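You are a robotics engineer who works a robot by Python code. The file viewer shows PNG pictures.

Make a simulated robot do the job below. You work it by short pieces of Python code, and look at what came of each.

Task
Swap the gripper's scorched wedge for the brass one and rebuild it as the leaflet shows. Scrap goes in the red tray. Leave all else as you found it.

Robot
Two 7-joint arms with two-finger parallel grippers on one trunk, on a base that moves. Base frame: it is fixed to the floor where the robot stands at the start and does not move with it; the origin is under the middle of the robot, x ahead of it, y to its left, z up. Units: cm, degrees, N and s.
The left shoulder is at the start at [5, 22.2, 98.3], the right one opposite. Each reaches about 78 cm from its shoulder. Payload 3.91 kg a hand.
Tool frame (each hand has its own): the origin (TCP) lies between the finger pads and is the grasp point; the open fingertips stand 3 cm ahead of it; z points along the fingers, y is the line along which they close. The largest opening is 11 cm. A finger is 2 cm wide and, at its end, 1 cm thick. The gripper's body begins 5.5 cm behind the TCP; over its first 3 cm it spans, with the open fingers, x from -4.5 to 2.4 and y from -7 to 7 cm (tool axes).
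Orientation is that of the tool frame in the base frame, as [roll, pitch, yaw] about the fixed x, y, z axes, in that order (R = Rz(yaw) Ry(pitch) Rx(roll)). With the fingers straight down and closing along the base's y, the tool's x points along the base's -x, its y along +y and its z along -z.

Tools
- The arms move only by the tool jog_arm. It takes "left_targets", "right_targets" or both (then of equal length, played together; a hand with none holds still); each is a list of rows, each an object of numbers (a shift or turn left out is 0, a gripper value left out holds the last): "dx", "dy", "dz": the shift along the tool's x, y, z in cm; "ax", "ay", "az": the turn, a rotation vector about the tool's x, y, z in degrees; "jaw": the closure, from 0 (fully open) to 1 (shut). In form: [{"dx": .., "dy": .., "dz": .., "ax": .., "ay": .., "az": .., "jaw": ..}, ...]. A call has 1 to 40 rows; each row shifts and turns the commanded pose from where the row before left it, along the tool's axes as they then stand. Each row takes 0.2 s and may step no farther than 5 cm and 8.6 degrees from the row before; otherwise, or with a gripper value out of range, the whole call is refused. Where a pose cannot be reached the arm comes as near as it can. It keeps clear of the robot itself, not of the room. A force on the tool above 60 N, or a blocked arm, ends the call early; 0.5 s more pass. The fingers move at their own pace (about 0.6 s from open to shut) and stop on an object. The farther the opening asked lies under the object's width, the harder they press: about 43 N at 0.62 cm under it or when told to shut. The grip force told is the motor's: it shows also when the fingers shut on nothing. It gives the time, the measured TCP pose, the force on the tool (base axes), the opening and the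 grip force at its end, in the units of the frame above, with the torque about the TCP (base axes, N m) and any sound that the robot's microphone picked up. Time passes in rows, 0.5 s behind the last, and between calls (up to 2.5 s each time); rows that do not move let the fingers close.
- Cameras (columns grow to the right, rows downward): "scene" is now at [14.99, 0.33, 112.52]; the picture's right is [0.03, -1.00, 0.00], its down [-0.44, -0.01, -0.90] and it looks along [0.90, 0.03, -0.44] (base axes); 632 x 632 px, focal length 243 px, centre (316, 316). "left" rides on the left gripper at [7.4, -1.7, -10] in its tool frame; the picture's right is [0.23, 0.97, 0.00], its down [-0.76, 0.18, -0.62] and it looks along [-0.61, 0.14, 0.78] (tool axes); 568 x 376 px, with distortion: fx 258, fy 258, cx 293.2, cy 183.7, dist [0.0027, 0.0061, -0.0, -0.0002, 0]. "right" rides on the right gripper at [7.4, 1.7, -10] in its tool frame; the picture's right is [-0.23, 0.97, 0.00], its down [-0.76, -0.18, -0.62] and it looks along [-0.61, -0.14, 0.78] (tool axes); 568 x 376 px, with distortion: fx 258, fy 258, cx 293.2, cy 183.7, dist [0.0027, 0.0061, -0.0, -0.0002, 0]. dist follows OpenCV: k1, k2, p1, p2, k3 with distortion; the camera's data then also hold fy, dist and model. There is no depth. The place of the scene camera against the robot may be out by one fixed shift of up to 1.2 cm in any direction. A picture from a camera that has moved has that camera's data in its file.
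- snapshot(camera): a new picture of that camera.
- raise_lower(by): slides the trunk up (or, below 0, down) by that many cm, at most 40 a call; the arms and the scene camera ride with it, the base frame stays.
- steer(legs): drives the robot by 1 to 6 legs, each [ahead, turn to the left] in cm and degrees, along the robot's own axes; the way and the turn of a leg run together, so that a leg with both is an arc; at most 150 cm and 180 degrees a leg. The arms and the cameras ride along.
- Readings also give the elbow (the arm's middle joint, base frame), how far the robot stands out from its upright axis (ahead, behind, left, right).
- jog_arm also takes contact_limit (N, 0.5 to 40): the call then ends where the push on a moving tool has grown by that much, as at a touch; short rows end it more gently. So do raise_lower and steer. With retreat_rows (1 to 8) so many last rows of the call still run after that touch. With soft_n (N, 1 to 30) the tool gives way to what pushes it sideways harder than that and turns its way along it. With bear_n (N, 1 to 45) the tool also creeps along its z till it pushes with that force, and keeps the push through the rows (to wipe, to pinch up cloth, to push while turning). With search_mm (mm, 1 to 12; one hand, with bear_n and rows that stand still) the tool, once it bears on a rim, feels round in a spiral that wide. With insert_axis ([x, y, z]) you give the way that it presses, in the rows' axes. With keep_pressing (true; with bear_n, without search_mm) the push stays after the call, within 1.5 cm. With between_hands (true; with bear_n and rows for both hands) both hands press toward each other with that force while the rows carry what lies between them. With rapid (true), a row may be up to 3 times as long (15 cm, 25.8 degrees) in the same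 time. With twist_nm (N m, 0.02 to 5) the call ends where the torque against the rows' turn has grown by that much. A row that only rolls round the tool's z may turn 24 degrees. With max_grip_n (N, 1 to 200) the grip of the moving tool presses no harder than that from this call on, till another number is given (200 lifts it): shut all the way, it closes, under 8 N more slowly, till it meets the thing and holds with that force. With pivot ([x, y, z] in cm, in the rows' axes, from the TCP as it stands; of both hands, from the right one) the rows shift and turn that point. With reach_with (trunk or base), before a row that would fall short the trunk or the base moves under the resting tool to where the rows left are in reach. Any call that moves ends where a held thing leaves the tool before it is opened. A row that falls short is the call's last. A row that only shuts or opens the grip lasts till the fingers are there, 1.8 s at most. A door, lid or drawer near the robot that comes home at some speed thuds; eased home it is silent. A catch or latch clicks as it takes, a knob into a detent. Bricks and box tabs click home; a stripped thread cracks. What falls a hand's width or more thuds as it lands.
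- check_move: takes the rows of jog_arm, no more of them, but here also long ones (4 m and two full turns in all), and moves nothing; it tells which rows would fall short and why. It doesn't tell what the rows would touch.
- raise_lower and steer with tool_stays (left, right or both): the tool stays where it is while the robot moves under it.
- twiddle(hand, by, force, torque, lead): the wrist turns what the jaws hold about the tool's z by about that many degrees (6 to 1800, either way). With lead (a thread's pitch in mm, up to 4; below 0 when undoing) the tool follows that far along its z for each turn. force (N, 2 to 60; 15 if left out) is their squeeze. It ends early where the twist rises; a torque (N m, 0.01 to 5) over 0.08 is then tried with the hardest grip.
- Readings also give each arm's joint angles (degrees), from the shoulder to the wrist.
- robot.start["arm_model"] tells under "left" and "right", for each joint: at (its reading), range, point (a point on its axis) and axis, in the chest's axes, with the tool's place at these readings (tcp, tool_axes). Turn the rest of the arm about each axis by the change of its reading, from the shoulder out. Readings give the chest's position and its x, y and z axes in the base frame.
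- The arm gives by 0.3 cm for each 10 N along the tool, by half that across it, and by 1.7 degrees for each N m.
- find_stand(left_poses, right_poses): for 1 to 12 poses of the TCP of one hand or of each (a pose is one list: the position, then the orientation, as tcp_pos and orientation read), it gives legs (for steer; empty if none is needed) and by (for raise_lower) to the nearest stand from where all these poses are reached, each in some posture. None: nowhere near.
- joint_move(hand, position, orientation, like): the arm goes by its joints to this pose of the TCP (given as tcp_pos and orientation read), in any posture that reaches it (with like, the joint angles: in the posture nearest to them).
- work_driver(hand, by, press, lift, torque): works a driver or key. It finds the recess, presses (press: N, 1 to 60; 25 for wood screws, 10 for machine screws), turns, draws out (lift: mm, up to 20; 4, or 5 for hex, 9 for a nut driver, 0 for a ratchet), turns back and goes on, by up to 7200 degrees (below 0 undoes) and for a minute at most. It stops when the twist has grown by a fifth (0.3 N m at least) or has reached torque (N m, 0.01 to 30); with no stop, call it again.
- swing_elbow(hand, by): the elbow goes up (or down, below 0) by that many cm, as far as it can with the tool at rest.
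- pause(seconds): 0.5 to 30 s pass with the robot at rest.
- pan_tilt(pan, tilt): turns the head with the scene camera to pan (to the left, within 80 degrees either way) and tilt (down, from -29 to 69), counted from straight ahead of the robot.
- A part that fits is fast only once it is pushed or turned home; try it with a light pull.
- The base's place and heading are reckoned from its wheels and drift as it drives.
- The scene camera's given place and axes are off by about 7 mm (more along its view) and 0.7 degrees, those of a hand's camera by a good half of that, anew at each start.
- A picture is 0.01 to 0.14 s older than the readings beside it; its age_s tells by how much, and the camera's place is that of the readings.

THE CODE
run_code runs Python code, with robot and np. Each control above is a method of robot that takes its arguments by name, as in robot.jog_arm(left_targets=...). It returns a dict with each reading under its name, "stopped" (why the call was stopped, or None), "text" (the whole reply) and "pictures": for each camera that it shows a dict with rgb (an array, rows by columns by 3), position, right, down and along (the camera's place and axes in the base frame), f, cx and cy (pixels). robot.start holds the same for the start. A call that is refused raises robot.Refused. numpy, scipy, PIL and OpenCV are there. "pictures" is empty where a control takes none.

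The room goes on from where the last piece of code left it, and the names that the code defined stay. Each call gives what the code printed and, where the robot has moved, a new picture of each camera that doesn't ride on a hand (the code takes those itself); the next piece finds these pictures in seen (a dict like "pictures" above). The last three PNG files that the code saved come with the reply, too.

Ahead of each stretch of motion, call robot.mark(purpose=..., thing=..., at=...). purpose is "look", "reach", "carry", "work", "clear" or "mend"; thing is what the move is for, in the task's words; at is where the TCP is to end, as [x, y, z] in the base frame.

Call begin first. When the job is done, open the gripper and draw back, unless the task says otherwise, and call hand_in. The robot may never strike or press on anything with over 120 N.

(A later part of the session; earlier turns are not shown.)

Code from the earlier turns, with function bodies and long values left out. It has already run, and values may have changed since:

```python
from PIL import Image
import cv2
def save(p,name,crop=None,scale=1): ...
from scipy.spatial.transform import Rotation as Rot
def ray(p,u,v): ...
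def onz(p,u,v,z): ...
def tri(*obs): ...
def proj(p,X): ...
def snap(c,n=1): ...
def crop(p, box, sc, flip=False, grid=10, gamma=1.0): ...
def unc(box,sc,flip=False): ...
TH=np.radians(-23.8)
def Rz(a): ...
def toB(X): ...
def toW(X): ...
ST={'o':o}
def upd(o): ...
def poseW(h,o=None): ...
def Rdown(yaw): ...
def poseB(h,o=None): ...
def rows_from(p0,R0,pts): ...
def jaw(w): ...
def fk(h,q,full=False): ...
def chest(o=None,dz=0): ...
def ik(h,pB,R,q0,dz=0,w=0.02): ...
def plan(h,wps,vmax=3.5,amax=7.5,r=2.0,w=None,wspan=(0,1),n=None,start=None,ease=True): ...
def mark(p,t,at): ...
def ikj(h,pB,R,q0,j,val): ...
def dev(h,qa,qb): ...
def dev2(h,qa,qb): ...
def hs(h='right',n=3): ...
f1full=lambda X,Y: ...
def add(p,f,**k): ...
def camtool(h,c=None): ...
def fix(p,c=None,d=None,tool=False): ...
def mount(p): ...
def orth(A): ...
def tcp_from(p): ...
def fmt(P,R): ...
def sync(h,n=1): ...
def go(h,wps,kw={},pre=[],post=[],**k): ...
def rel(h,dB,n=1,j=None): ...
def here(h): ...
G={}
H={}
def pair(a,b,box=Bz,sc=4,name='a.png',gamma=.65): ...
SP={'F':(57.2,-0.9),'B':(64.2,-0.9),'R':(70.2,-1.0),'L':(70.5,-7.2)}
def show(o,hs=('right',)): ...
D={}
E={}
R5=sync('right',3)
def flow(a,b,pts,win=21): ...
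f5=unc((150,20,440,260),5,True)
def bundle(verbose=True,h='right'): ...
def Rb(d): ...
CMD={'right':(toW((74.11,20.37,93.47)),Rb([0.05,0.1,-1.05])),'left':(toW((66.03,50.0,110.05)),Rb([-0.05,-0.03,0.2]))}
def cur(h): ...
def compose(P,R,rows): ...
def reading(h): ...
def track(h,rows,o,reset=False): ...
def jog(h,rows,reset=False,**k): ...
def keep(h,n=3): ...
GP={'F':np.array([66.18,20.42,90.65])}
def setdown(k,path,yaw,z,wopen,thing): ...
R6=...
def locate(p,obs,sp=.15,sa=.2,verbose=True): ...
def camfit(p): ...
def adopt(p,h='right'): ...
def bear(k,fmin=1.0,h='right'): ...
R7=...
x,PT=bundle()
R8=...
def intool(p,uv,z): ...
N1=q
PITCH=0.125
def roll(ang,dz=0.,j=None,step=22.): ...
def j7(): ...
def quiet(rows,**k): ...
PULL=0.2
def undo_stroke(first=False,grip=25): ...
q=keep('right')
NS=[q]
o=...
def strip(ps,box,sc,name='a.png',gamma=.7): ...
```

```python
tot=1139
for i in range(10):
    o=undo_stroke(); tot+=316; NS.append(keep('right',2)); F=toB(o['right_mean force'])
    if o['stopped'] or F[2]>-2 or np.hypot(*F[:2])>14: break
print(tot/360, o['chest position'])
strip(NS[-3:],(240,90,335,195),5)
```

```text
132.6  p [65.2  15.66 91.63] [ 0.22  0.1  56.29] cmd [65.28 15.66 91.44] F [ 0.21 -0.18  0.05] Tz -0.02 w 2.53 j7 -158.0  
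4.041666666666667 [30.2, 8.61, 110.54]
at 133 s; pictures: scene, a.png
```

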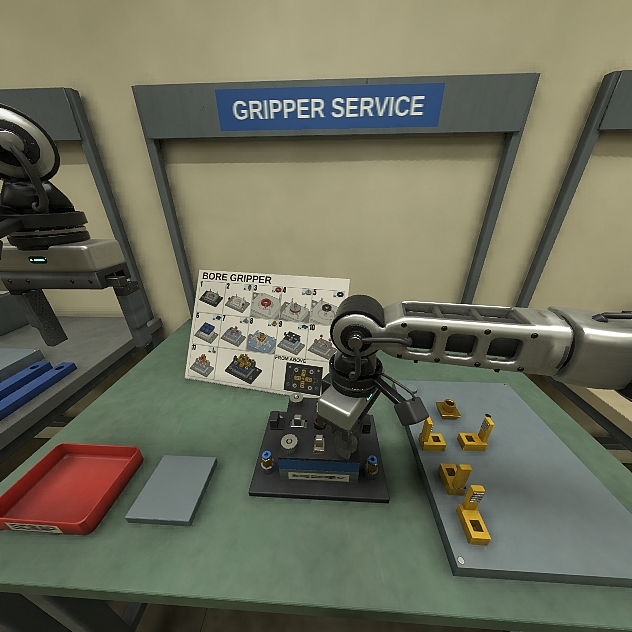

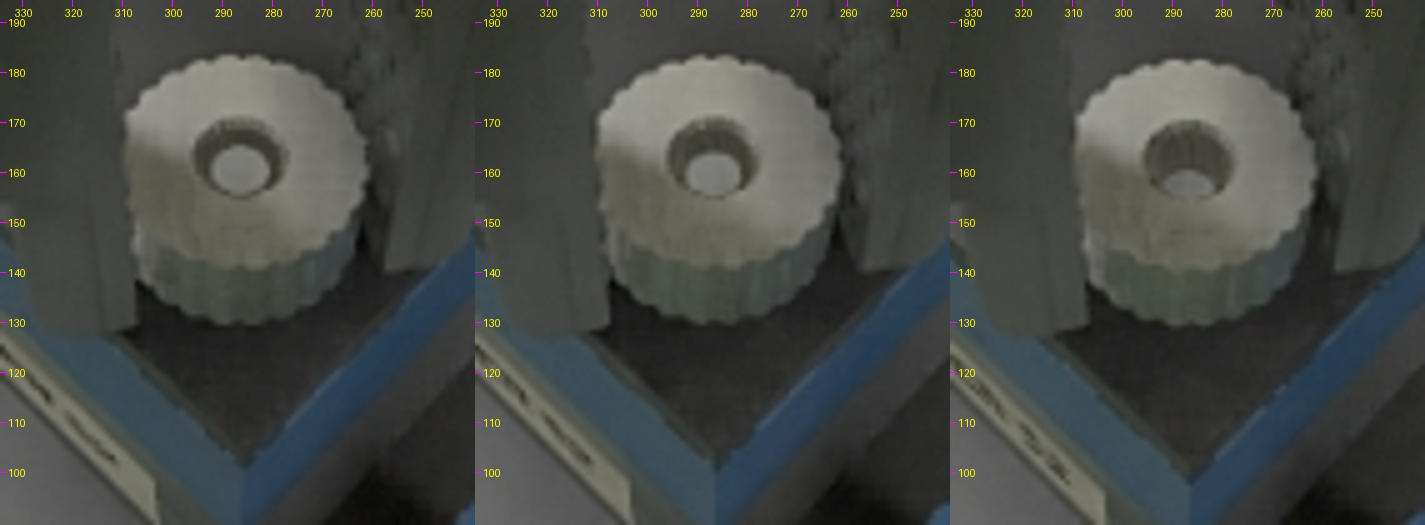

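```python
SP.update(nFR=(72,-13.3),nBL=(72,-16.7),nFL=(72,-20.1),nBR=(72,-23.4))
NF={'nFR':NS[-1]}
mark('carry','front right thumb nut',(*SP['nFR'],85.7))
o=jog('right',rel('right',(0,0,2.2),4),contact_limit=6)
H['nFR']=keep('right')
if not o['stopped']:
    h=here('right')
    go('right',[((h[0]+.5,h[1]-3,95),40),((71,-9,95.5),-70),((*SP['nFR'],93.5),-91),((*SP['nFR'],86.4),-91)],r=2,amax=8.3)
    o=jog('right',[dict(dz=.12)]*8+[{},{}],contact_limit=3)
strip([H['nFR'],keep('right')],(200,60,390,260),4)
```

```text
t 133.9 stopped:  
  right [65.22 15.68 93.93] [ 0.32  0.11 56.17] F [-0.44  0.24  0.2 ] T [-0.01  0.01  0.  ] w 2.53 g 23.8 [  94   23  -91  101  -86   90 -158]
   cmd [65.27 15.66 93.68] [ 0.05  0.02 55.96]
t 138.7 stopped:  
  right [ 72.23 -13.17  86.53] [ -0.22   0.01 -90.53] F [-0.85 -0.81 -0.3 ] T [-0.01  0.01  0.02] w 2.53 g 24.0 [ 88  58 -97  89 -91  81 -58]
   cmd [ 72.02 -13.27  86.41] [ -0.03   0.01 -90.95]
t 140.6 stopped: stopped in row 7 (right hand): the force on the tool changed by as much as was asked; the commanded pose now l 
  right [ 72.42 -13.32  86.03] [ -0.16   0.05 -90.46] F [-1.11  0.28  0.  ] T [0.   0.02 0.02] w 2.53 g 23.7 [ 87  58 -97  88 -91  81 -58]
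   cmd [ 72.06 -13.26  86.01] [ -0.05   0.01 -90.9 ]
at 141 s; pictures: scene, a.png
```

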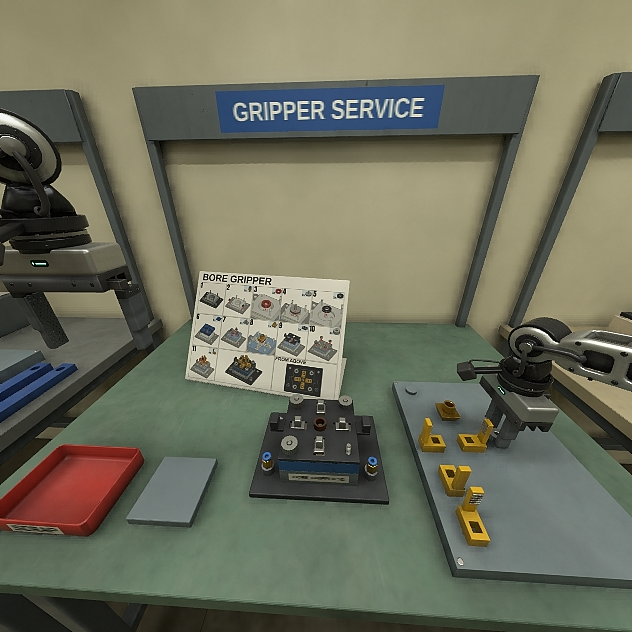

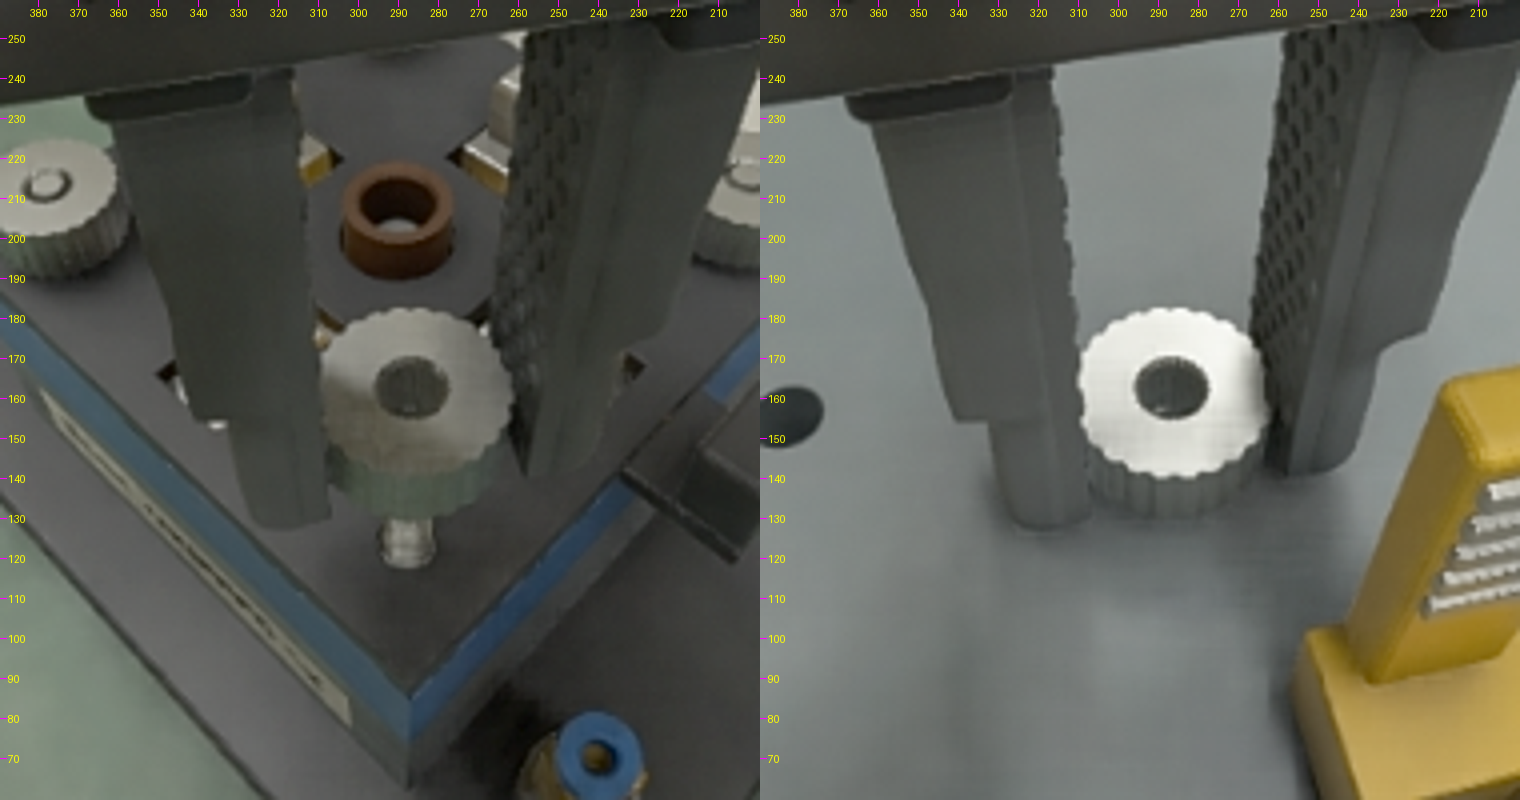

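```python
from scipy.ndimage import map_coordinates, gaussian_filter
def camr(p):
    q=dict(p); q['tcp']=p['fit'] if 'fit' in p else ((p['tcp'][0]+p['raw'][0])/2,Rot.concatenate([p['tcp'][1],p['cmd'][1] if 'cmd' in p else p['raw'][1]]).mean()); return fix(q),q['tcp']
def rect(p,c,z,half=2.,res=.02,cam=None):
    cam=cam or camr(p)[0]; n=int(half/res); a=np.arange(-n,n+1)*res
    U,V=np.meshgrid(c[0]-a,c[1]-a,indexing='ij')   # rows: u decreasing, cols: v decreasing (as seen from the robot)
    X=np.stack([U.ravel(),V.ravel(),np.full(U.size,z)],1)@Rz(TH).T; uv=proj(cam,X)-.5
    im=np.stack([map_coordinates(p['rgb'][...,k].astype(float),[uv[:,1],uv[:,0]],order=3,mode='nearest').reshape(U.shape) for k in range(3)],-1)
    return np.clip(im,0,255),a
def circle(p,c,z,r,sign=1,span=.5,res=.02,cam=None):
    """centre of a circular edge (sign=+1: brighter outside) on plane z"""
    im,a=rect(p,c,z,r+span+.3,res,cam); g=gaussian_filter(np.log(im.mean(-1)+10),1.5)
    gy,gx=np.gradient(g); th=np.linspace(0,2*np.pi,60,endpoint=False); n=len(a)//2; m=int(span/res)
    I,J=np.meshgrid(np.arange(-m,m+1),np.arange(-m,m+1),indexing='ij'); S=np.zeros(I.shape)
    for t in th:
        co=[n+I+r/res*np.sin(t),n+J+r/res*np.cos(t)]
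        v=sign*(map_coordinates(gy,co,order=1)*np.sin(t)+map_coordinates(gx,co,order=1)*np.cos(t)); S+=np.tanh(v/.03)
    i,j=np.unravel_index(S.argmax(),S.shape); return np.array([c[0]-I[i,j]*res,c[1]-J[i,j]*res,z]),S.max()/60,im
def centre_on(p,X,r,sign=1,h='right',name='a.png',span=.5):
    C,s,im=circle(p,X,X[2],r,sign,span); cam,(P,R)=camr(p); Pt=P-toW(C-np.array(X))
    print('seen at',C,'score',round(s,2),'-> hand is at',toB(Pt))
    im=im.astype(np.uint8).copy(); n=im.shape[0]//2; k=4; im=cv2.resize(im,None,fx=k,fy=k,interpolation=cv2.INTER_CUBIC)
    cv2.circle(im,(int((n+.5-(C[1]-X[1])/.02)*k),int((n+.5-(C[0]-X[0])/.02)*k)),int(r/.02*k),(255,0,0),1); Image.fromarray(im).save(name)
    return Pt,s
print(circle(R8,PT['nFR'],89.0,.48)[:2],circle(R7,PT['nFL'],89.0,.48)[:2],circle(R7,PT['nBL'],89.0,.48)[:2])
jog('right',[dict(dz=.2),{},{}])
if bear('nFR'):
    mark('clear','front right thumb nut',(*SP['nFR'],94))
    jog('right',[dict(jaw=jaw(3.8))]); E['nFR']=keep('right')
    t=PT['nBL']; mark('reach','rear left thumb nut',(t[0],t[1],90.7))
    go('right',[((*SP['nFR'],95),-91),((73.3,5,96.5),-180),((t[0],t[1],95),-272),((t[0],t[1],92.8),-272)],r=2.0,amax=8.3)
    q=keep('right'); Pt,s=centre_on(q,PT['nBL'],.48); crop(q,(150,20,440,260),3,True,gamma=.65).save('b.png')
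```

```text
(array([65.28, 15.72, 89.  ]), np.float64(0.9971102217514004)) (array([65.38, 25.24, 89.  ]), np.float64(0.9995437415949037)) (array([74.96, 25.14, 89.  ]), np.float64(0.9998536381375155))
t 141.2 stopped:  {'right_mean force': array([-0.23, -0.34,  2.42])}
  right [ 72.41 -13.31  86.03] [ -0.12   0.06 -90.47] F [-0.64 -0.28  2.5 ] T [ 0.01  0.   -0.04] w 2.53 g 23.3 [ 87  58 -97  88 -91  81 -58]
   cmd [ 72.09 -13.26  85.84] [ -0.06   0.02 -90.86]
t 141.8 stopped:  {'right_mean force': array([-0.3 , -0.18,  0.82])}
  right [ 72.27 -13.27  85.81] [ -0.25   0.09 -90.47] F [ 0.09  0.04 -0.6 ] T [ 0.    0.   -0.03] w 3.84 g 0.1 [ 87  58 -97  88 -91  80 -58]
   cmd [ 72.11 -13.27  85.82] [ -0.08   0.03 -90.82]
t 147.9 stopped:  
  right [74.62 25.16 92.91] [ 0.2   0.17 88.48] F [-0.22 -0.75 -0.2 ] T [ 0.04 -0.02 -0.02] w 3.84 g 0.1 [ 95  -2 -97  58 -81  86 152]
   cmd [74.9  25.12 92.81] [ 0.01  0.01 88.05]
seen at [74.92 25.26 89.01] score 1.0 -> hand is at [74.71 24.99 92.89]
at 148 s; pictures: scene, a.png, b.png
```

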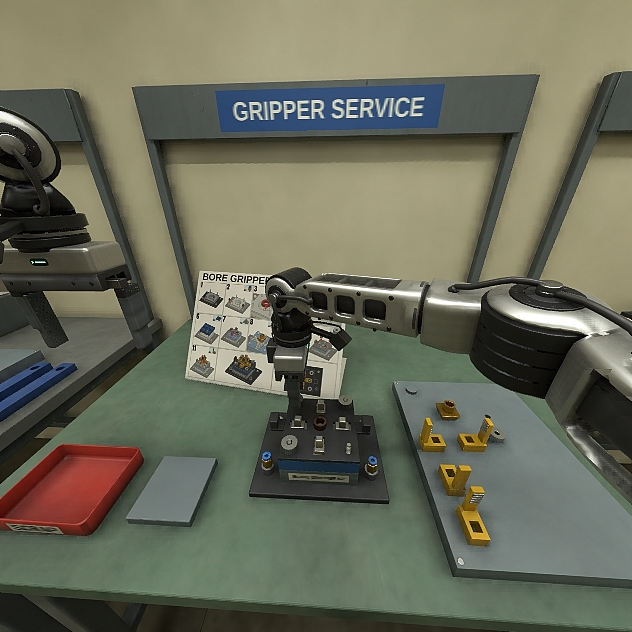

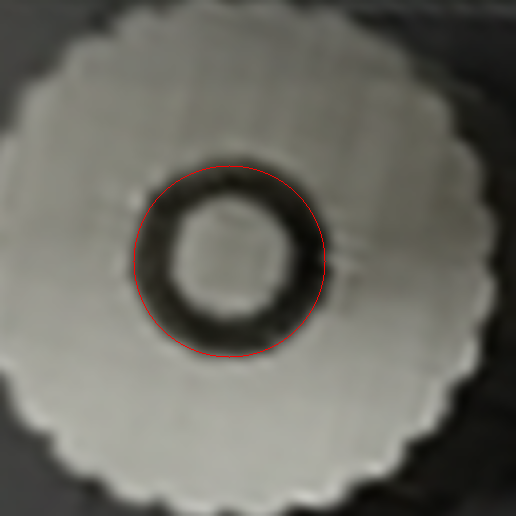

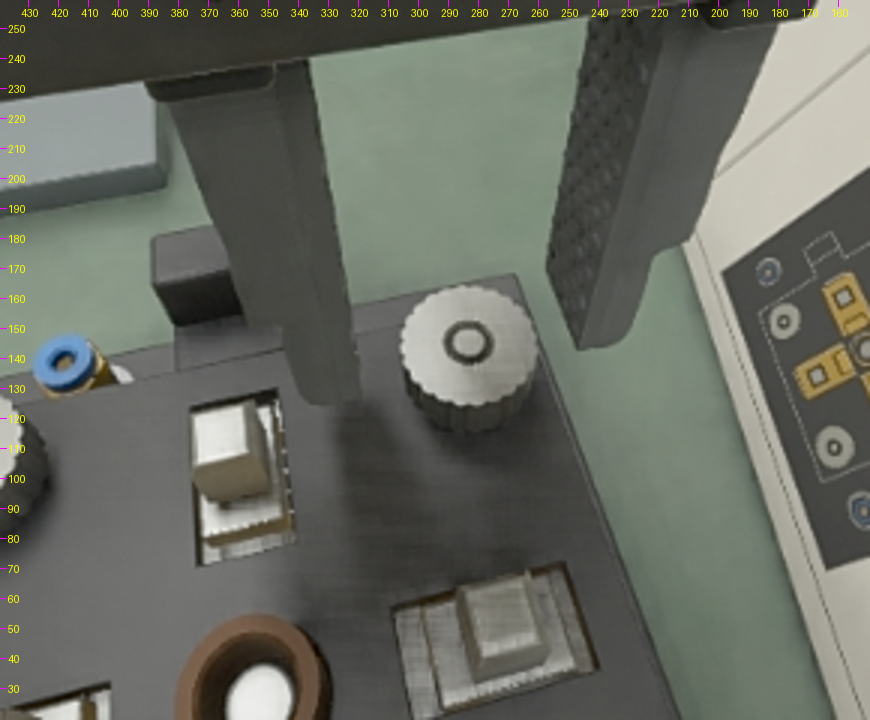

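```python
CMD['right']=(Pt,CMD['right'][1]); t=PT['nBL']
go('right',[((t[0],t[1],91.8),-272),((t[0],t[1],90.7),-272)],vmax=1.2,post=[dict(jaw=1.0),{},{}],kw=dict(max_grip_n=40))
G['nBL']=keep('right')
mark('work','rear left thumb nut',here('right'))
for i in range(6):
    o=quiet([dict(az=-.5)]*8,twist_nm=0.1)
    if not o['stopped']: break
```

```text
t 149.9 stopped:  {'right_mean force': array([-3.72, -0.71,  0.07])}
  right [74.94 25.2  90.69] [ 0.27  0.23 88.22] F [-3.46 -0.33  0.9 ] T [0.01 0.02 0.05] w 2.57 g 43.2 [ 93  -3 -99  57 -82  85 152]
   cmd [74.93 25.13 90.69] [ 0.02  0.02 88.02]
153.0  p [74.89 25.23 90.62] [ 0.31  0.17 92.15] cmd [74.93 25.15 90.68] F [-3.05 -0.03  1.1 ] Tz -0.06 w 2.57 j7 147.5
at 153 s; pictures: scene
```

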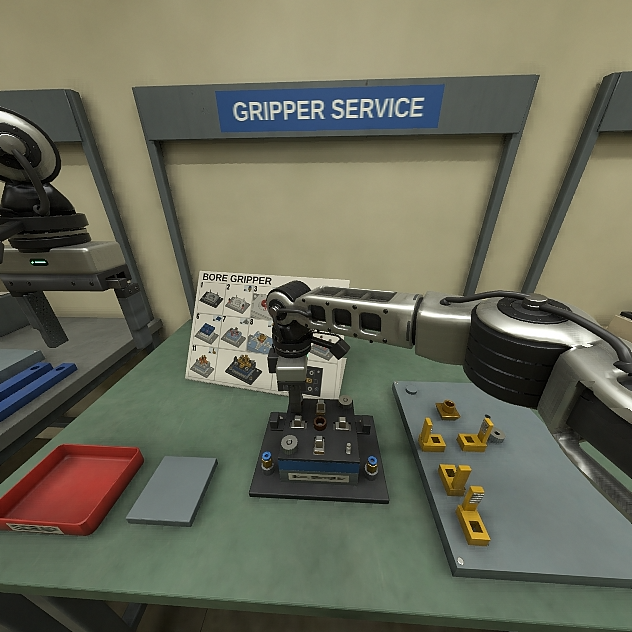

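```python
def undo_stroke(first=False,grip=25,ang=None):
    rows=[]
    if not first:
        ang=ang or -328; back=(-164-ang)-j7(); rows+=[dict(jaw=jaw(3.6))]+roll(back,PULL)
    else: ang=-164-j7()
    rows+=([] if first else [dict(jaw=1.0)])+roll(ang,-(PITCH*abs(ang)/360+PULL))+[{},{},{}]
    return quiet(rows,max_grip_n=grip),abs(ang)
def undo(k):
    tot=0
    for i in range(7):
        o,a=undo_stroke(i==0); tot+=a; F=toB(o['right_mean force'])
        if o['stopped'] or np.hypot(*F[:2])>14: return False
        if tot>900 and F[2]>-1.8: NF[k]=keep('right'); print('loose after',tot/360); return True
    return False
ok=undo('nBL'); print(ok)
strip([G['nBL'],keep('right')],(240,90,335,195),5)
```

```text
156.8  p [74.98 25.22 90.71] [ 0.18  0.37 43.99] cmd [74.93 25.15 90.99] F [-1.22 -2.59 -4.06] Tz -0.05 w 2.53 j7 -164.1  
166.0  p [75.   25.33 90.86] [ 0.02  0.14 43.91] cmd [74.94 25.17 91.07] F [-0.05  0.08 -2.99] Tz 0.02 w 2.61 j7 -163.8  
174.6  p [74.92 25.29 90.97] [-0.02  0.01 44.19] cmd [74.94 25.17 91.18] F [ 2.73  0.54 -4.06] Tz -0.01 w 2.57 j7 -163.9  
183.7  p [75.01 25.31 91.13] [ 0.12  0.33 44.3 ] cmd [74.94 25.18 91.3 ] F [-1.35 -2.59 -3.64] Tz -0.06 w 2.61 j7 -164.4  
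192.8  p [75.   25.27 91.47] [ 0.17  0.14 43.79] cmd [74.95 25.19 91.42] F [-0.45  0.37 -0.62] Tz -0.01 w 2.52 j7 -163.9  
loose after 4.509722222222222
True
at 193 s; pictures: scene, a.png
```

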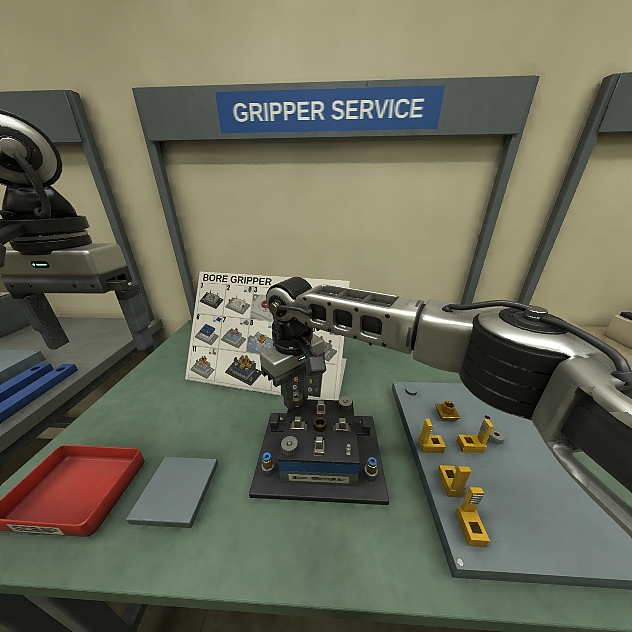

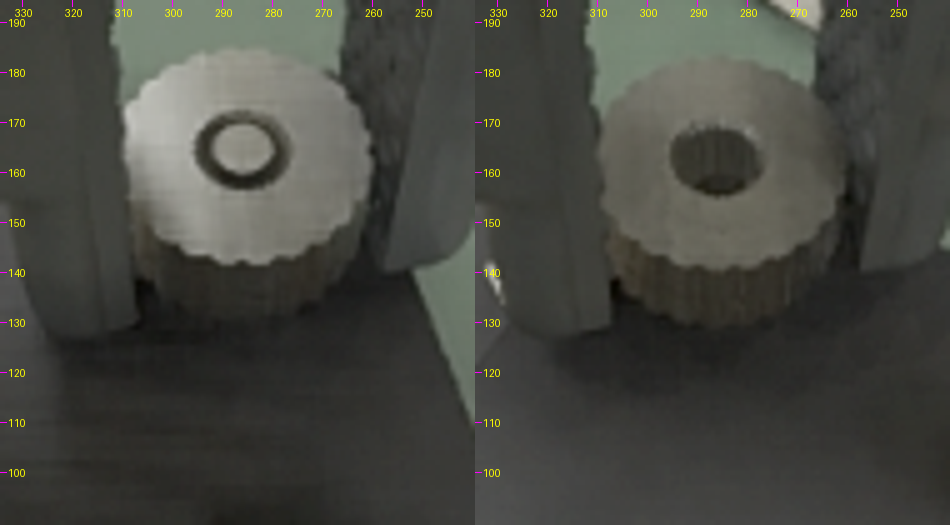

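```python
NAME=dict(nFR='front right thumb nut',nFL='front left thumb nut',nBR='rear right thumb nut',nBL='rear left thumb nut')
def yaw_now(h='right'): return fmt(*CMD[h])[1][2]
def park_nut(k):
    mark('carry',NAME[k],(*SP[k],85.7))
    o=jog('right',rel('right',(0,0,2.0),4),contact_limit=6); H[k]=keep('right')
    if o['stopped']: return False
    h=here('right'); y0=yaw_now(); s=np.array(SP[k])
    mid=h[:2]*.9+s*.1; pre=h[:2]*.1+s*.9
    go('right',[((*mid,95),y0*.9-9.1),((*pre,95.3),y0*.1-81.9),((*s,92.5),-91),((*s,86.3),-91)],r=2,amax=8.3,post=[dict(dz=.25),dict(dz=.2),dict(dz=.1),{},{}])
    if not bear(k): return False
    mark('clear',NAME[k],(*s,94)); jog('right',[dict(jaw=jaw(3.8))]); E[k]=keep('right'); return True
def yaw_for(pB,j):
    q,e=ikj('right',pB,Rdown(-90),np.array([95,20,-98,90,-85,83,-20.]),2,-98); return -90-(j-q[6])
def over_nut(k):
    t=PT[k]; y=yaw_for((t[0],t[1],92),158); h=here('right'); mark('reach',NAME[k],(t[0],t[1],90.7))
    go('right',[((h[0],h[1],95),-91),((*(h[:2]+t[:2])/2,96.5),(y-91)/2),((t[0],t[1],95),y),((t[0],t[1],92.8),y)],r=2.0,amax=8.3)
    q=keep('right'); Pt,s=centre_on(q,t,.48); return Pt,s,y
def undo(k):
    tot=0; mark('work',NAME[k],here('right'))
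    for i in range(7):
        o,a=undo_stroke(i==0,grip=40 if i==0 else 25,ang=-float(np.clip(1500-tot,120,328))); tot+=a; F=toB(o['right_mean force'])
        if o['stopped'] or np.hypot(*F[:2])>14: return False
        if tot>1350 and F[2]>-1.6: NF[k]=keep('right'); print('loose after',tot/360); return True
    return False
if park_nut('nBL'):
    Pt,s,y=over_nut('nFL')
    strip([D['nBL'],E['nBL']],(200,60,390,260),3,'b.png')
```

```text
t 194.0 stopped:  
  right [74.88 25.29 93.38] [ 0.32  0.18 43.6 ] F [0.17 0.84 0.1 ] T [-0.01 -0.   -0.02] w 2.52 g 23.5 [  92   -3  -90   57  -88   91 -164]
   cmd [74.95 25.21 93.41] [ 0.05  0.08 43.45]
t 199.1 stopped:  {'right_mean force': array([-0.04,  0.11, -0.18])}
  right [ 72.46 -16.68  85.91] [ -0.22  -0.12 -90.57] F [-0.93  0.13  0.5 ] T [ 0.03  0.   -0.01] w 2.52 g 23.8 [ 86  60 -95  85 -91  82 -64]
   cmd [ 72.05 -16.7   85.77] [ -0.03  -0.01 -90.96]
t 199.8 stopped:  {'right_mean force': array([-0.39, -0.62,  2.12])}
  right [ 72.46 -16.67  85.92] [ -0.15  -0.17 -90.56] F [ 0.37 -0.6   3.  ] T [-0.04  0.02  0.02] w 2.52 g 22.9 [ 86  60 -95  85 -91  82 -64]
   cmd [ 72.1  -16.7   85.68] [ -0.04  -0.02 -90.92]
t 200.6 stopped:  {'right_mean force': array([-0.3 , -0.76,  2.28])}
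  right [ 72.38 -16.64  85.61] [  0.01  -0.04 -90.68] F [0.29 0.34 1.8 ] T [ 0.04 -0.07  0.  ] w 3.75 g 0.0 [ 86  60 -95  85 -91  81 -64]
   cmd [ 72.13 -16.69  85.67] [ -0.04  -0.03 -90.89]
t 206.2 stopped:  
  right [65.44 25.03 92.87] [  0.13   0.1  102.86] F [ 0.36 -0.06  0.6 ] T [-0.02 -0.01  0.  ] w 3.75 g 0.0 [ 98   5 -97  86 -81  85 158]
   cmd [65.38 25.22 92.8 ] [  0.01   0.01 102.79]
seen at [65.32 25.22 89.01] score 1.0 -> hand is at [65.46 25.14 92.82]
at 206 s; pictures: scene, a.png, b.png
```

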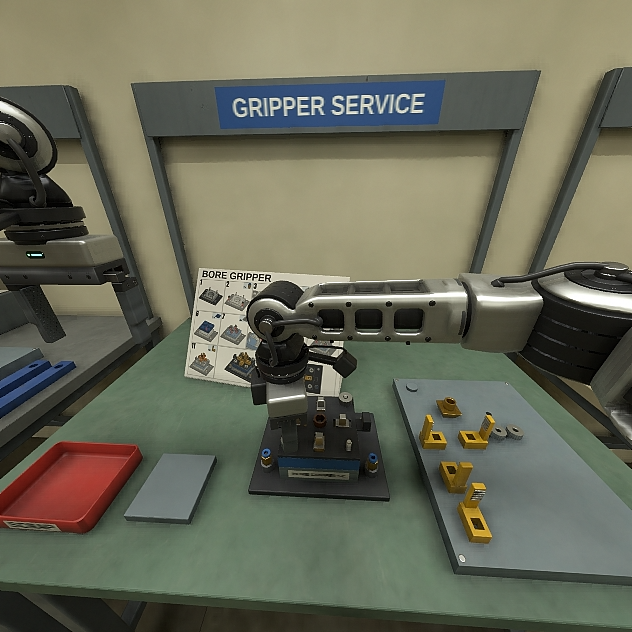

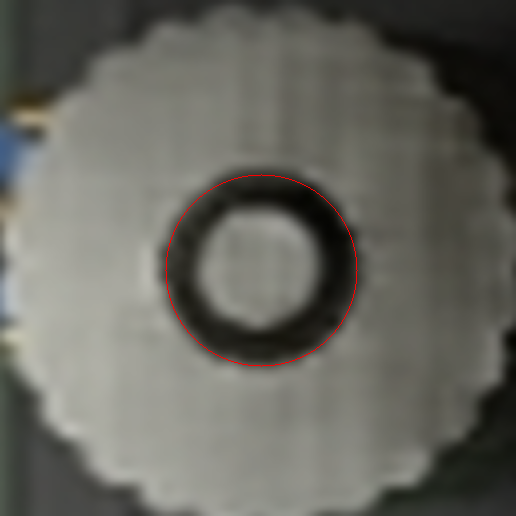

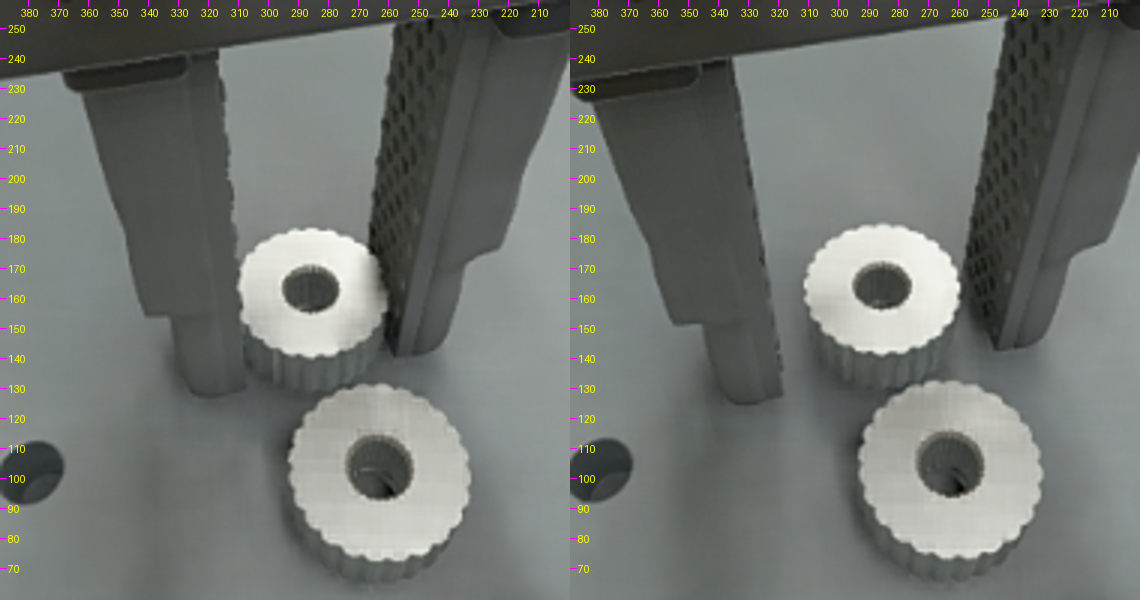

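```python
def grip_nut(k,Pt,y,z=90.85):
    CMD['right']=(Pt,CMD['right'][1]); t=PT[k]
    o=go('right',[((t[0],t[1],91.8),y),((t[0],t[1],z),y)],vmax=1.2,post=[dict(jaw=1.0),{},{}],kw=dict(max_grip_n=35))
    G[k]=keep('right'); return np.linalg.norm(o['right_mean force'])<10 and 2.4<o['right_grip_width']<2.75
def park_nut(k):
    mark('carry',NAME[k],(*SP[k],85.8))
    o=jog('right',rel('right',(0,0,2.0),4),contact_limit=6); H[k]=keep('right')
    if o['stopped']: return False
    h=here('right'); y0=yaw_now(); s=np.array(SP[k])
    mid=h[:2]*.9+s*.1; pre=h[:2]*.1+s*.9
    go('right',[((*mid,95),y0*.9-9.1),((*pre,95.3),y0*.1-81.9),((*s,92.5),-91),((*s,86.35),-91)],r=2,amax=8.3,post=[dict(dz=.25),dict(dz=.2),dict(dz=.1),{},{}])
    if not bear(k): return False
    mark('clear',NAME[k],(*s,94)); jog('right',[dict(jaw=jaw(3.8))]); E[k]=keep('right'); return True
ok=grip_nut('nFL',Pt,y) and undo('nFL') and park_nut('nFL')
print(ok)
if ok:
    Pt,s,y=over_nut('nBR')
    strip([NF['nFL'],D['nFL'],E['nFL']],(200,60,390,260),2.5,'b.png')
```

```text
t 208.3 stopped:  {'right_mean force': array([2.76, 0.75, 0.16])}
  right [65.38 25.25 90.96] [  0.01   0.07 102.82] F [2.79 0.36 1.5 ] T [ 0.01 -0.02 -0.02] w 2.52 g 32.9 [ 96   5 -98  87 -83  83 158]
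   cmd [65.37 25.24 90.85] [  0.     0.   102.79]
212.2  p [65.38 25.33 90.97] [ 0.    0.08 65.39] cmd [65.37 25.24 91.16] F [-0.72  0.07 -4.06] Tz 0.02 w 2.53 j7 -163.7  
221.2  p [65.45 25.38 91.09] [ 0.12 -0.13 65.5 ] cmd [65.37 25.24 91.28] F [-0.19  0.05 -4.17] Tz 0.03 w 2.54 j7 -164.0  
230.4  p [65.34 25.37 91.21] [-0.02  0.02 65.67] cmd [65.37 25.24 91.39] F [-1.13  0.2  -5.76] Tz 0.05 w 2.56 j7 -164.0  
239.2  p [65.3  25.31 91.44] [ 0.09 -0.09 65.56] cmd [65.36 25.25 91.5 ] F [-0.42  0.04 -2.89] Tz 0.01 w 2.5 j7 -164.0  
245.4  p [65.37 25.18 91.72] [ 0.28  0.14 65.42] cmd [65.36 25.24 91.59] F [-0.15 -0.14  0.02] Tz 0.03 w 2.57 j7 -164.2  
loose after 4.166666666666667
t 246.6 stopped:  
  right [65.47 25.43 93.73] [ 0.36  0.11 65.42] F [-0.11  0.5  -1.3 ] T [ 0.01 -0.04  0.  ] w 2.57 g 24.3 [  92    5  -89   86  -88   92 -164]
   cmd [65.37 25.27 93.61] [ 0.05  0.01 65.48]
t 252.3 stopped:  {'right_mean force': array([0.53, 0.46, 1.88])}
  right [ 72.05 -20.    85.99] [  0.29   0.22 -90.92] F [0.11 1.25 1.9 ] T [ 0.01  0.02 -0.02] w 2.57 g 24.0 [ 85  63 -93  83 -91  82 -69]
   cmd [ 72.   -20.08  85.82] [  0.02   0.03 -90.99]
t 252.9 stopped:  {'right_mean force': array([-0.2 ,  0.7 ,  1.01])}
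  right [ 72.13 -19.98  85.7 ] [  0.04   0.24 -90.88] F [-0.42 -0.29 -0.4 ] T [-0.02 -0.01 -0.03] w 3.8 g 0.0 [ 85  63 -94  83 -91  82 -69]
   cmd [ 72.   -20.06  85.79] [  0.01   0.05 -90.98]
True
t 258.9 stopped:  
  right [74.94 15.57 92.63] [ 0.08  0.06 81.34] F [-0.06 -0.36  0.5 ] T [0.   0.   0.02] w 3.8 g 0.0 [ 94  15 -94  75 -85  88 158]
   cmd [74.84 15.57 92.78] [ 0.   -0.   81.23]
seen at [74.84 15.58 89.01] score 1.0 -> hand is at [74.92 15.66 92.69]
at 259 s; pictures: scene, a.png, b.png
```

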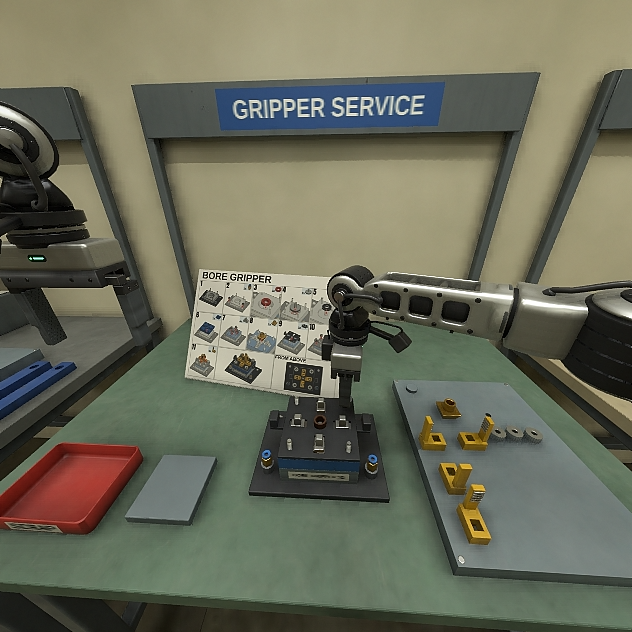

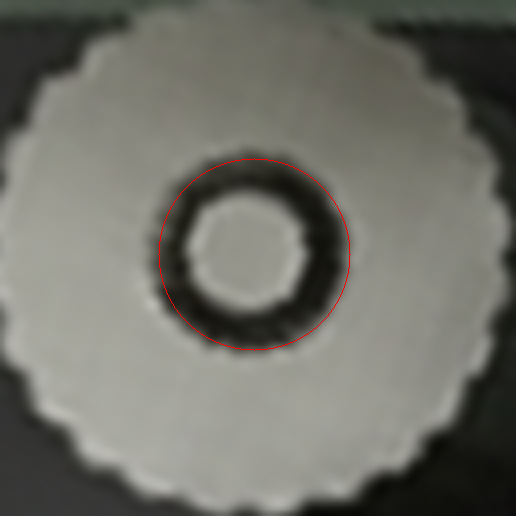

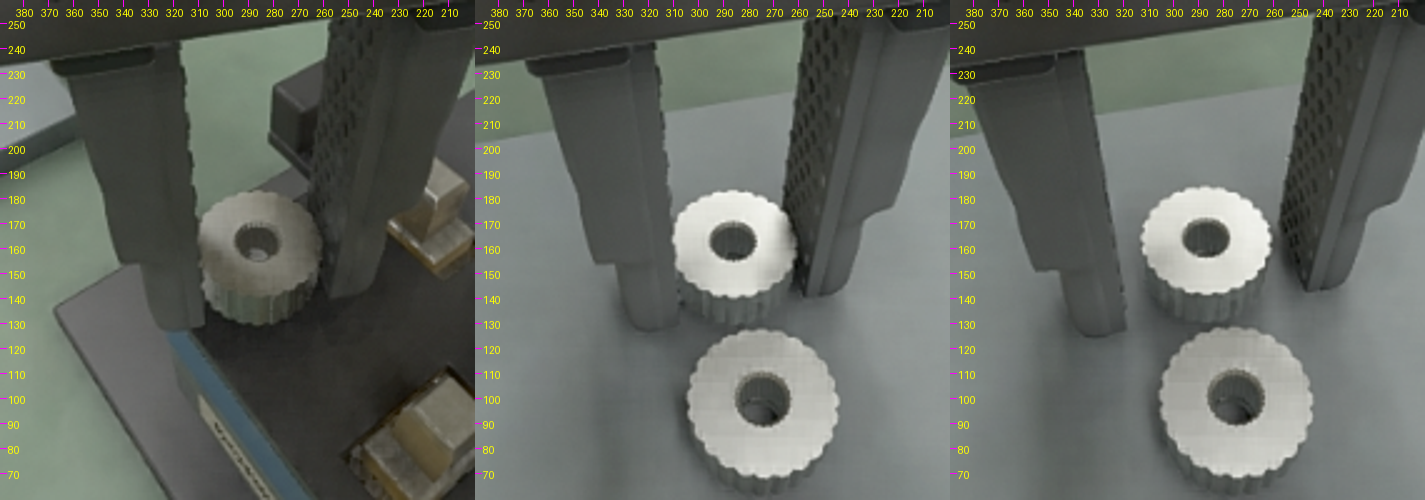

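```python
ok=grip_nut('nBR',Pt,y) and undo('nBR') and park_nut('nBR')
print(ok)
if ok:
    h=here('right'); mark('reach','cover',(70.0,12.25,90.9))
    go('right',[((h[0],h[1],95),-91),((70.5,0,96.5),-30),((70.0,12.25,95.5),-0.75),((70.0,12.25,93.2),-0.75)],r=2.0,amax=8.3,w=2.8,wspan=(.3,1))
    C1=keep('right'); crop(C1,(200,20,568,260),4,True,gamma=.6).save('a.png')
    strip([NF['nBR'],D['nBR'],E['nBR']],(200,60,390,260),2.5,'b.png')
```

```text
t 261.1 stopped:  {'right_mean force': array([ 2.82,  0.8 , -0.28])}
  right [74.75 15.32 90.91] [ 0.01  0.08 81.51] F [ 2.74  0.23 -0.7 ] T [0.05 0.08 0.04] w 2.53 g 32.4 [ 93  16 -95  76 -86  86 158]
   cmd [74.81 15.53 90.85] [ 0.   -0.01 81.24]
265.0  p [74.64 15.53 90.88] [ 0.06  0.42 43.46] cmd [74.81 15.53 91.16] F [-3.17  0.01 -5.03] Tz -0.01 w 2.5 j7 -163.8  
274.0  p [74.81 15.55 91.21] [-0.07 -0.11 43.71] cmd [74.81 15.53 91.28] F [ 3.63  1.37 -4.16] Tz -0.05 w 2.6 j7 -163.9  
283.1  p [74.72 15.57 91.36] [ 0.28  0.34 44.26] cmd [74.81 15.53 91.39] F [-2.47 -0.47 -3.15] Tz -0.03 w 2.57 j7 -164.7  
292.0  p [74.75 15.55 91.48] [ 0.23  0.1  43.22] cmd [74.81 15.53 91.51] F [-0.57  0.92 -2.96] Tz 0.01 w 2.61 j7 -163.5  
298.2  p [74.74 15.53 91.77] [-0.05 -0.27 43.91] cmd [74.8  15.53 91.6 ] F [ 2.87  2.24 -0.45] Tz 0.02 w 2.55 j7 -164.1  
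loose after 4.166666666666667
t 299.5 stopped:  
  right [74.81 15.54 93.72] [-0.02  0.   43.54] F [ 0.48 -0.34 -0.2 ] T [-0.02  0.05 -0.01] w 2.55 g 23.9 [  91   16  -88   76  -89   93 -164]
   cmd [74.79 15.53 93.62] [-0.01 -0.03 43.57]
t 304.6 stopped:  {'right_mean force': array([ 0.62, -1.45,  3.99])}
  right [ 72.15 -23.45  86.07] [  0.06  -0.09 -90.86] F [ 1.35 -0.83  3.9 ] T [-0.03 -0.03  0.03] w 2.55 g 24.0 [ 83  65 -91  78 -92  82 -76]
   cmd [ 72.  -23.4  85.8] [  0.   0. -91.]
t 305.6 stopped:  {'right_mean force': array([ 0.11, -0.38, -0.23])}
  right [ 72.15 -23.45  86.07] [  0.06  -0.11 -90.86] F [ 0.01  0.22 -0.6 ] T [ 0.01  0.03 -0.03] w 3.83 g 0.1 [ 83  65 -91  78 -92  82 -75]
   cmd [ 72.01 -23.41  85.84] [  0.    -0.01 -90.99]
True
t 309.5 stopped:  
  right [69.98 12.32 93.22] [-0.1   0.16 -0.64] F [-0.53  0.2   0.4 ] T [ 0.01 -0.02  0.03] w 2.8 g 0.0 [  90   26  -87   93  -90   93 -112]
   cmd [69.99 12.25 93.2 ] [-0.02  0.01 -0.74]
at 309 s; pictures: scene, a.png, b.png
```

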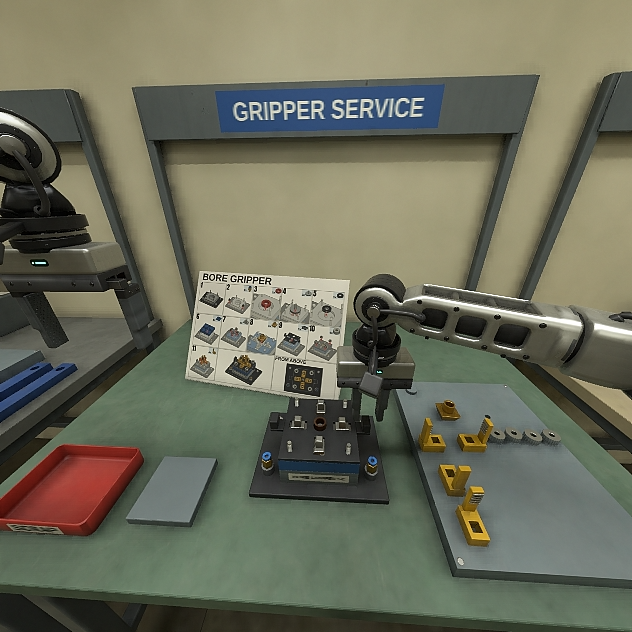

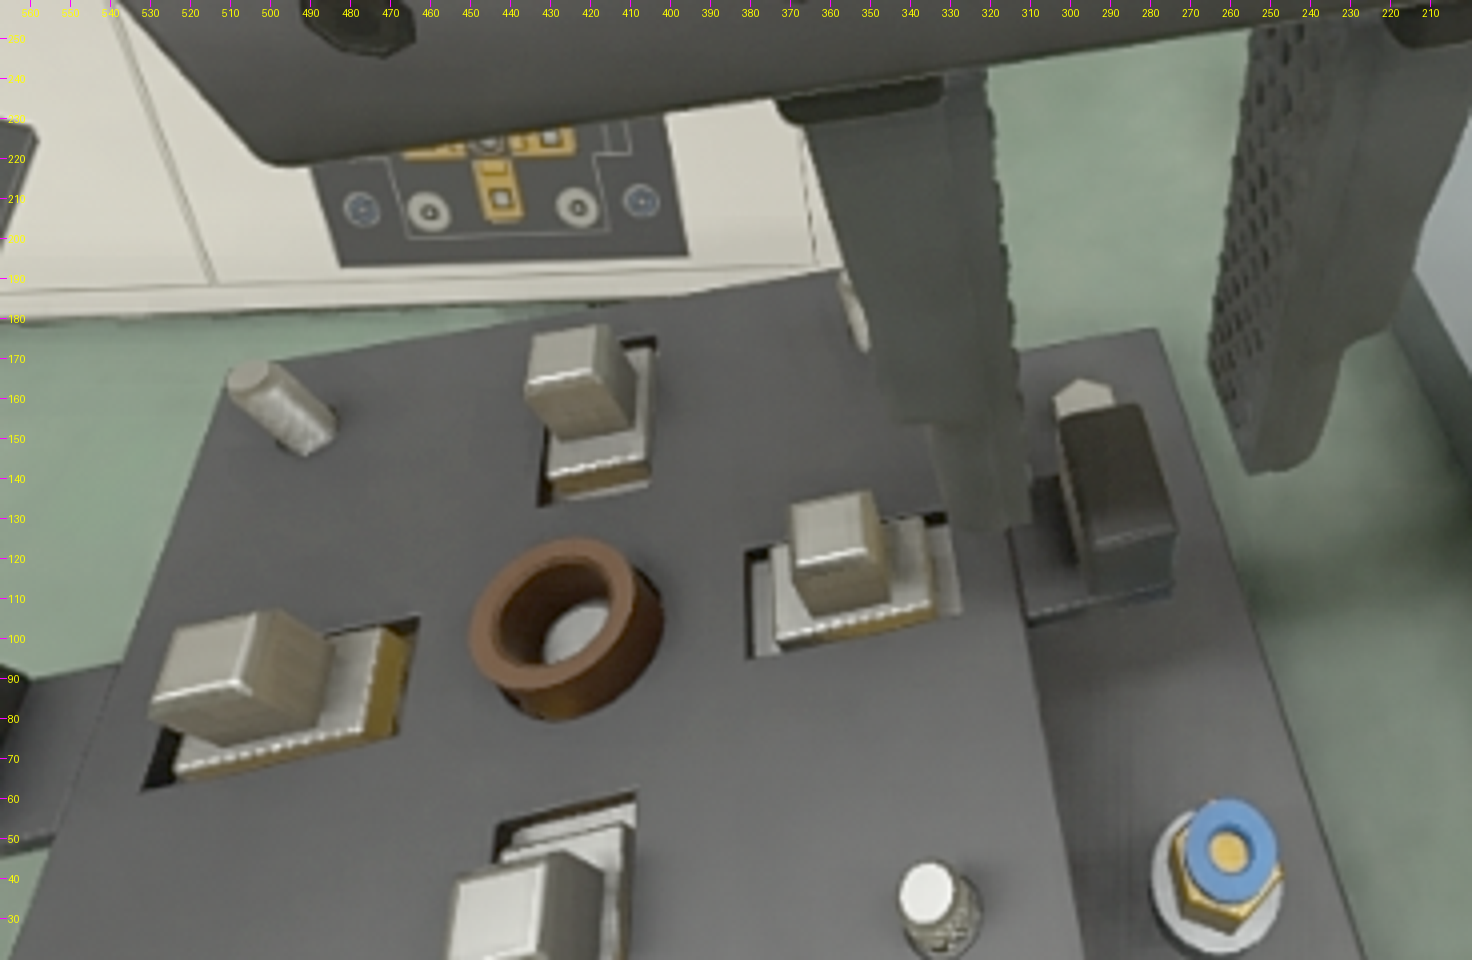

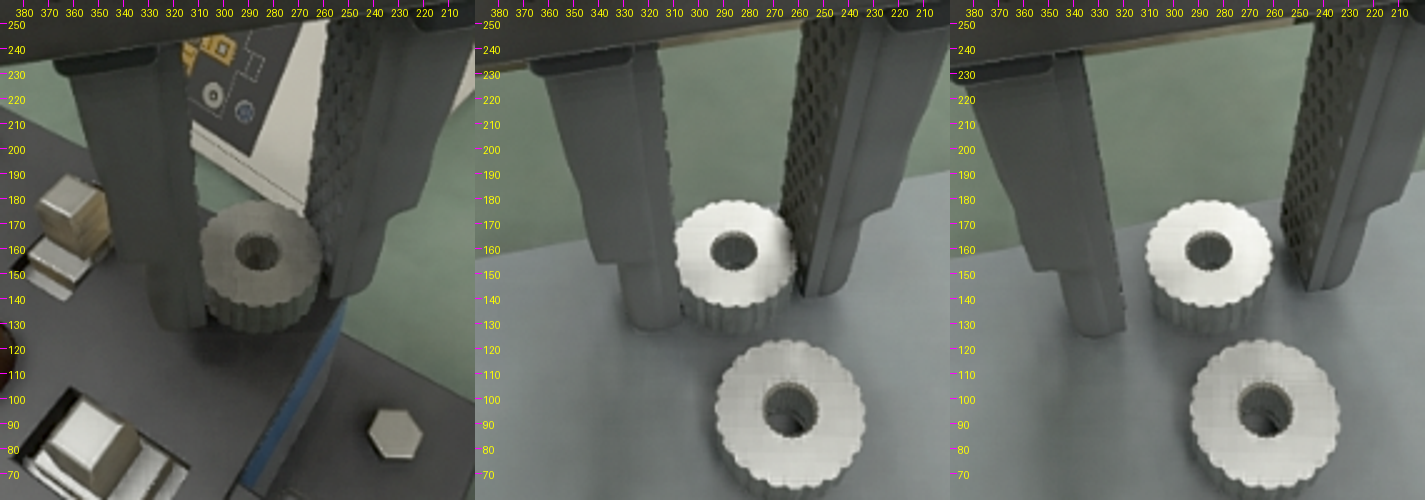

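```python
fc=unc((200,20,568,260),4,True)
dz=np.array([0,0,.04])
locate(C1,[(PT['nFR']+dz,fc(926,893)),(PT['nBL']+dz,fc(250,378)),(PT['blueR'],fc(1231,850))])
cam=camfit(C1); c7=camfit(R7); c6=camfit(R6)
for z in (89.2,89.4):
    print(z,[toB(onz(cam,*fc(*xy),z))[:2] for xy in [(1055,420),(1142,402),(1177,530),(1088,548)]])
    print('  R6',[toB(onz(c6,*f5(*xy),z))[:2] for xy in [(615,318),(772,291),(795,355),(632,385)]])
print('collar',toB(tri((cam,*fc(551,612)),(c6,*f5(866,968)),(camfit(R5),*f5(857,970)))[0]))
print('post tops',[toB(onz(cam,*fc(*xy),89.05))[:2] for xy in [(830,528),(563,353),(212,654),(495,912)]])
```

```text
fit [69.88 12.17 93.42] [ 0.    0.12 -0.62] res [-0.1 -0.   0.1  0.1 -0.  -0. ]
89.2 [array([71.09, 12.91]), array([71.1 , 11.53]), array([68.9 , 11.61]), array([68.93, 12.9 ])]
  R6 [array([71.13, 11.74]), array([68.9 , 11.76]), array([68.9 , 12.96]), array([71.12, 12.95])]
89.4 [array([70.97, 12.93]), array([70.98, 11.57]), array([68.81, 11.65]), array([68.84, 12.92])]
  R6 [array([71.15, 11.92]), array([68.95, 11.94]), array([68.95, 13.12]), array([71.14, 13.11])]
collar [70.12 20.42 88.4 ]
post tops [array([70.16, 16.41]), array([74.29, 20.36]), array([70.25, 24.42]), array([66.24, 20.47])]
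at 309 s; pictures: none, as the robot has not moved
```

```python
adopt(C1); YAW=-0.72
go('right',[((70.0,12.3,92),YAW),((70.0,12.3,90.78),YAW)],vmax=1.2,post=[dict(jaw=1.0),{},{}],kw=dict(max_grip_n=200))
G['C']=keep('right'); GP['C']=here('right')
mark('carry','cover',(61,-22.8,86))
o=jog('right',rel('right',(0,0,1.0),5)+[{},{}],contact_limit=15)
H['C1']=keep('right')
def stack(ps,box,sc,name='a.png',gamma=.6):
    ims=[crop(p,box,sc,True,gamma=gamma) for p in ps]; im=Image.new('RGB',(ims[0].width,sum(i.height for i in ims))); y_=0
    for i in ims: im.paste(i,(0,y_)); y_+=i.height
    im.save(name)
stack([G['C'],H['C1']],(220,20,568,240),3.3)
save(snap('scene',3),'b.png',(240,370,420,510),7)
```

```text
t 311.7 stopped:  {'right_mean force': array([ 0.33, -0.52,  0.18])}
  right [70.02 12.21 90.6 ] [ 0.02  0.1  -0.65] F [ 0.01 -0.76 -0.3 ] T [-0.03  0.04 -0.01] w 1.4 g 42.8 [  87   26  -88   93  -93   90 -112]
   cmd [70.   12.29 90.76] [-0.01  0.   -0.72]
t 313.3 stopped:  {'right_mean force': array([ 0.02,  0.16, -8.13])}
  right [70.17 12.23 91.27] [-1.19  0.07 -0.65] F [ 0.25 -0.33 -6.9 ] T [-0.6  -0.02 -0.01] w 1.4 g 43.1 [  88   25  -88   92  -92   92 -112]
   cmd [70.   12.29 91.76] [-0.01  0.   -0.72]
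at 313 s; pictures: scene, a.png, b.png
```

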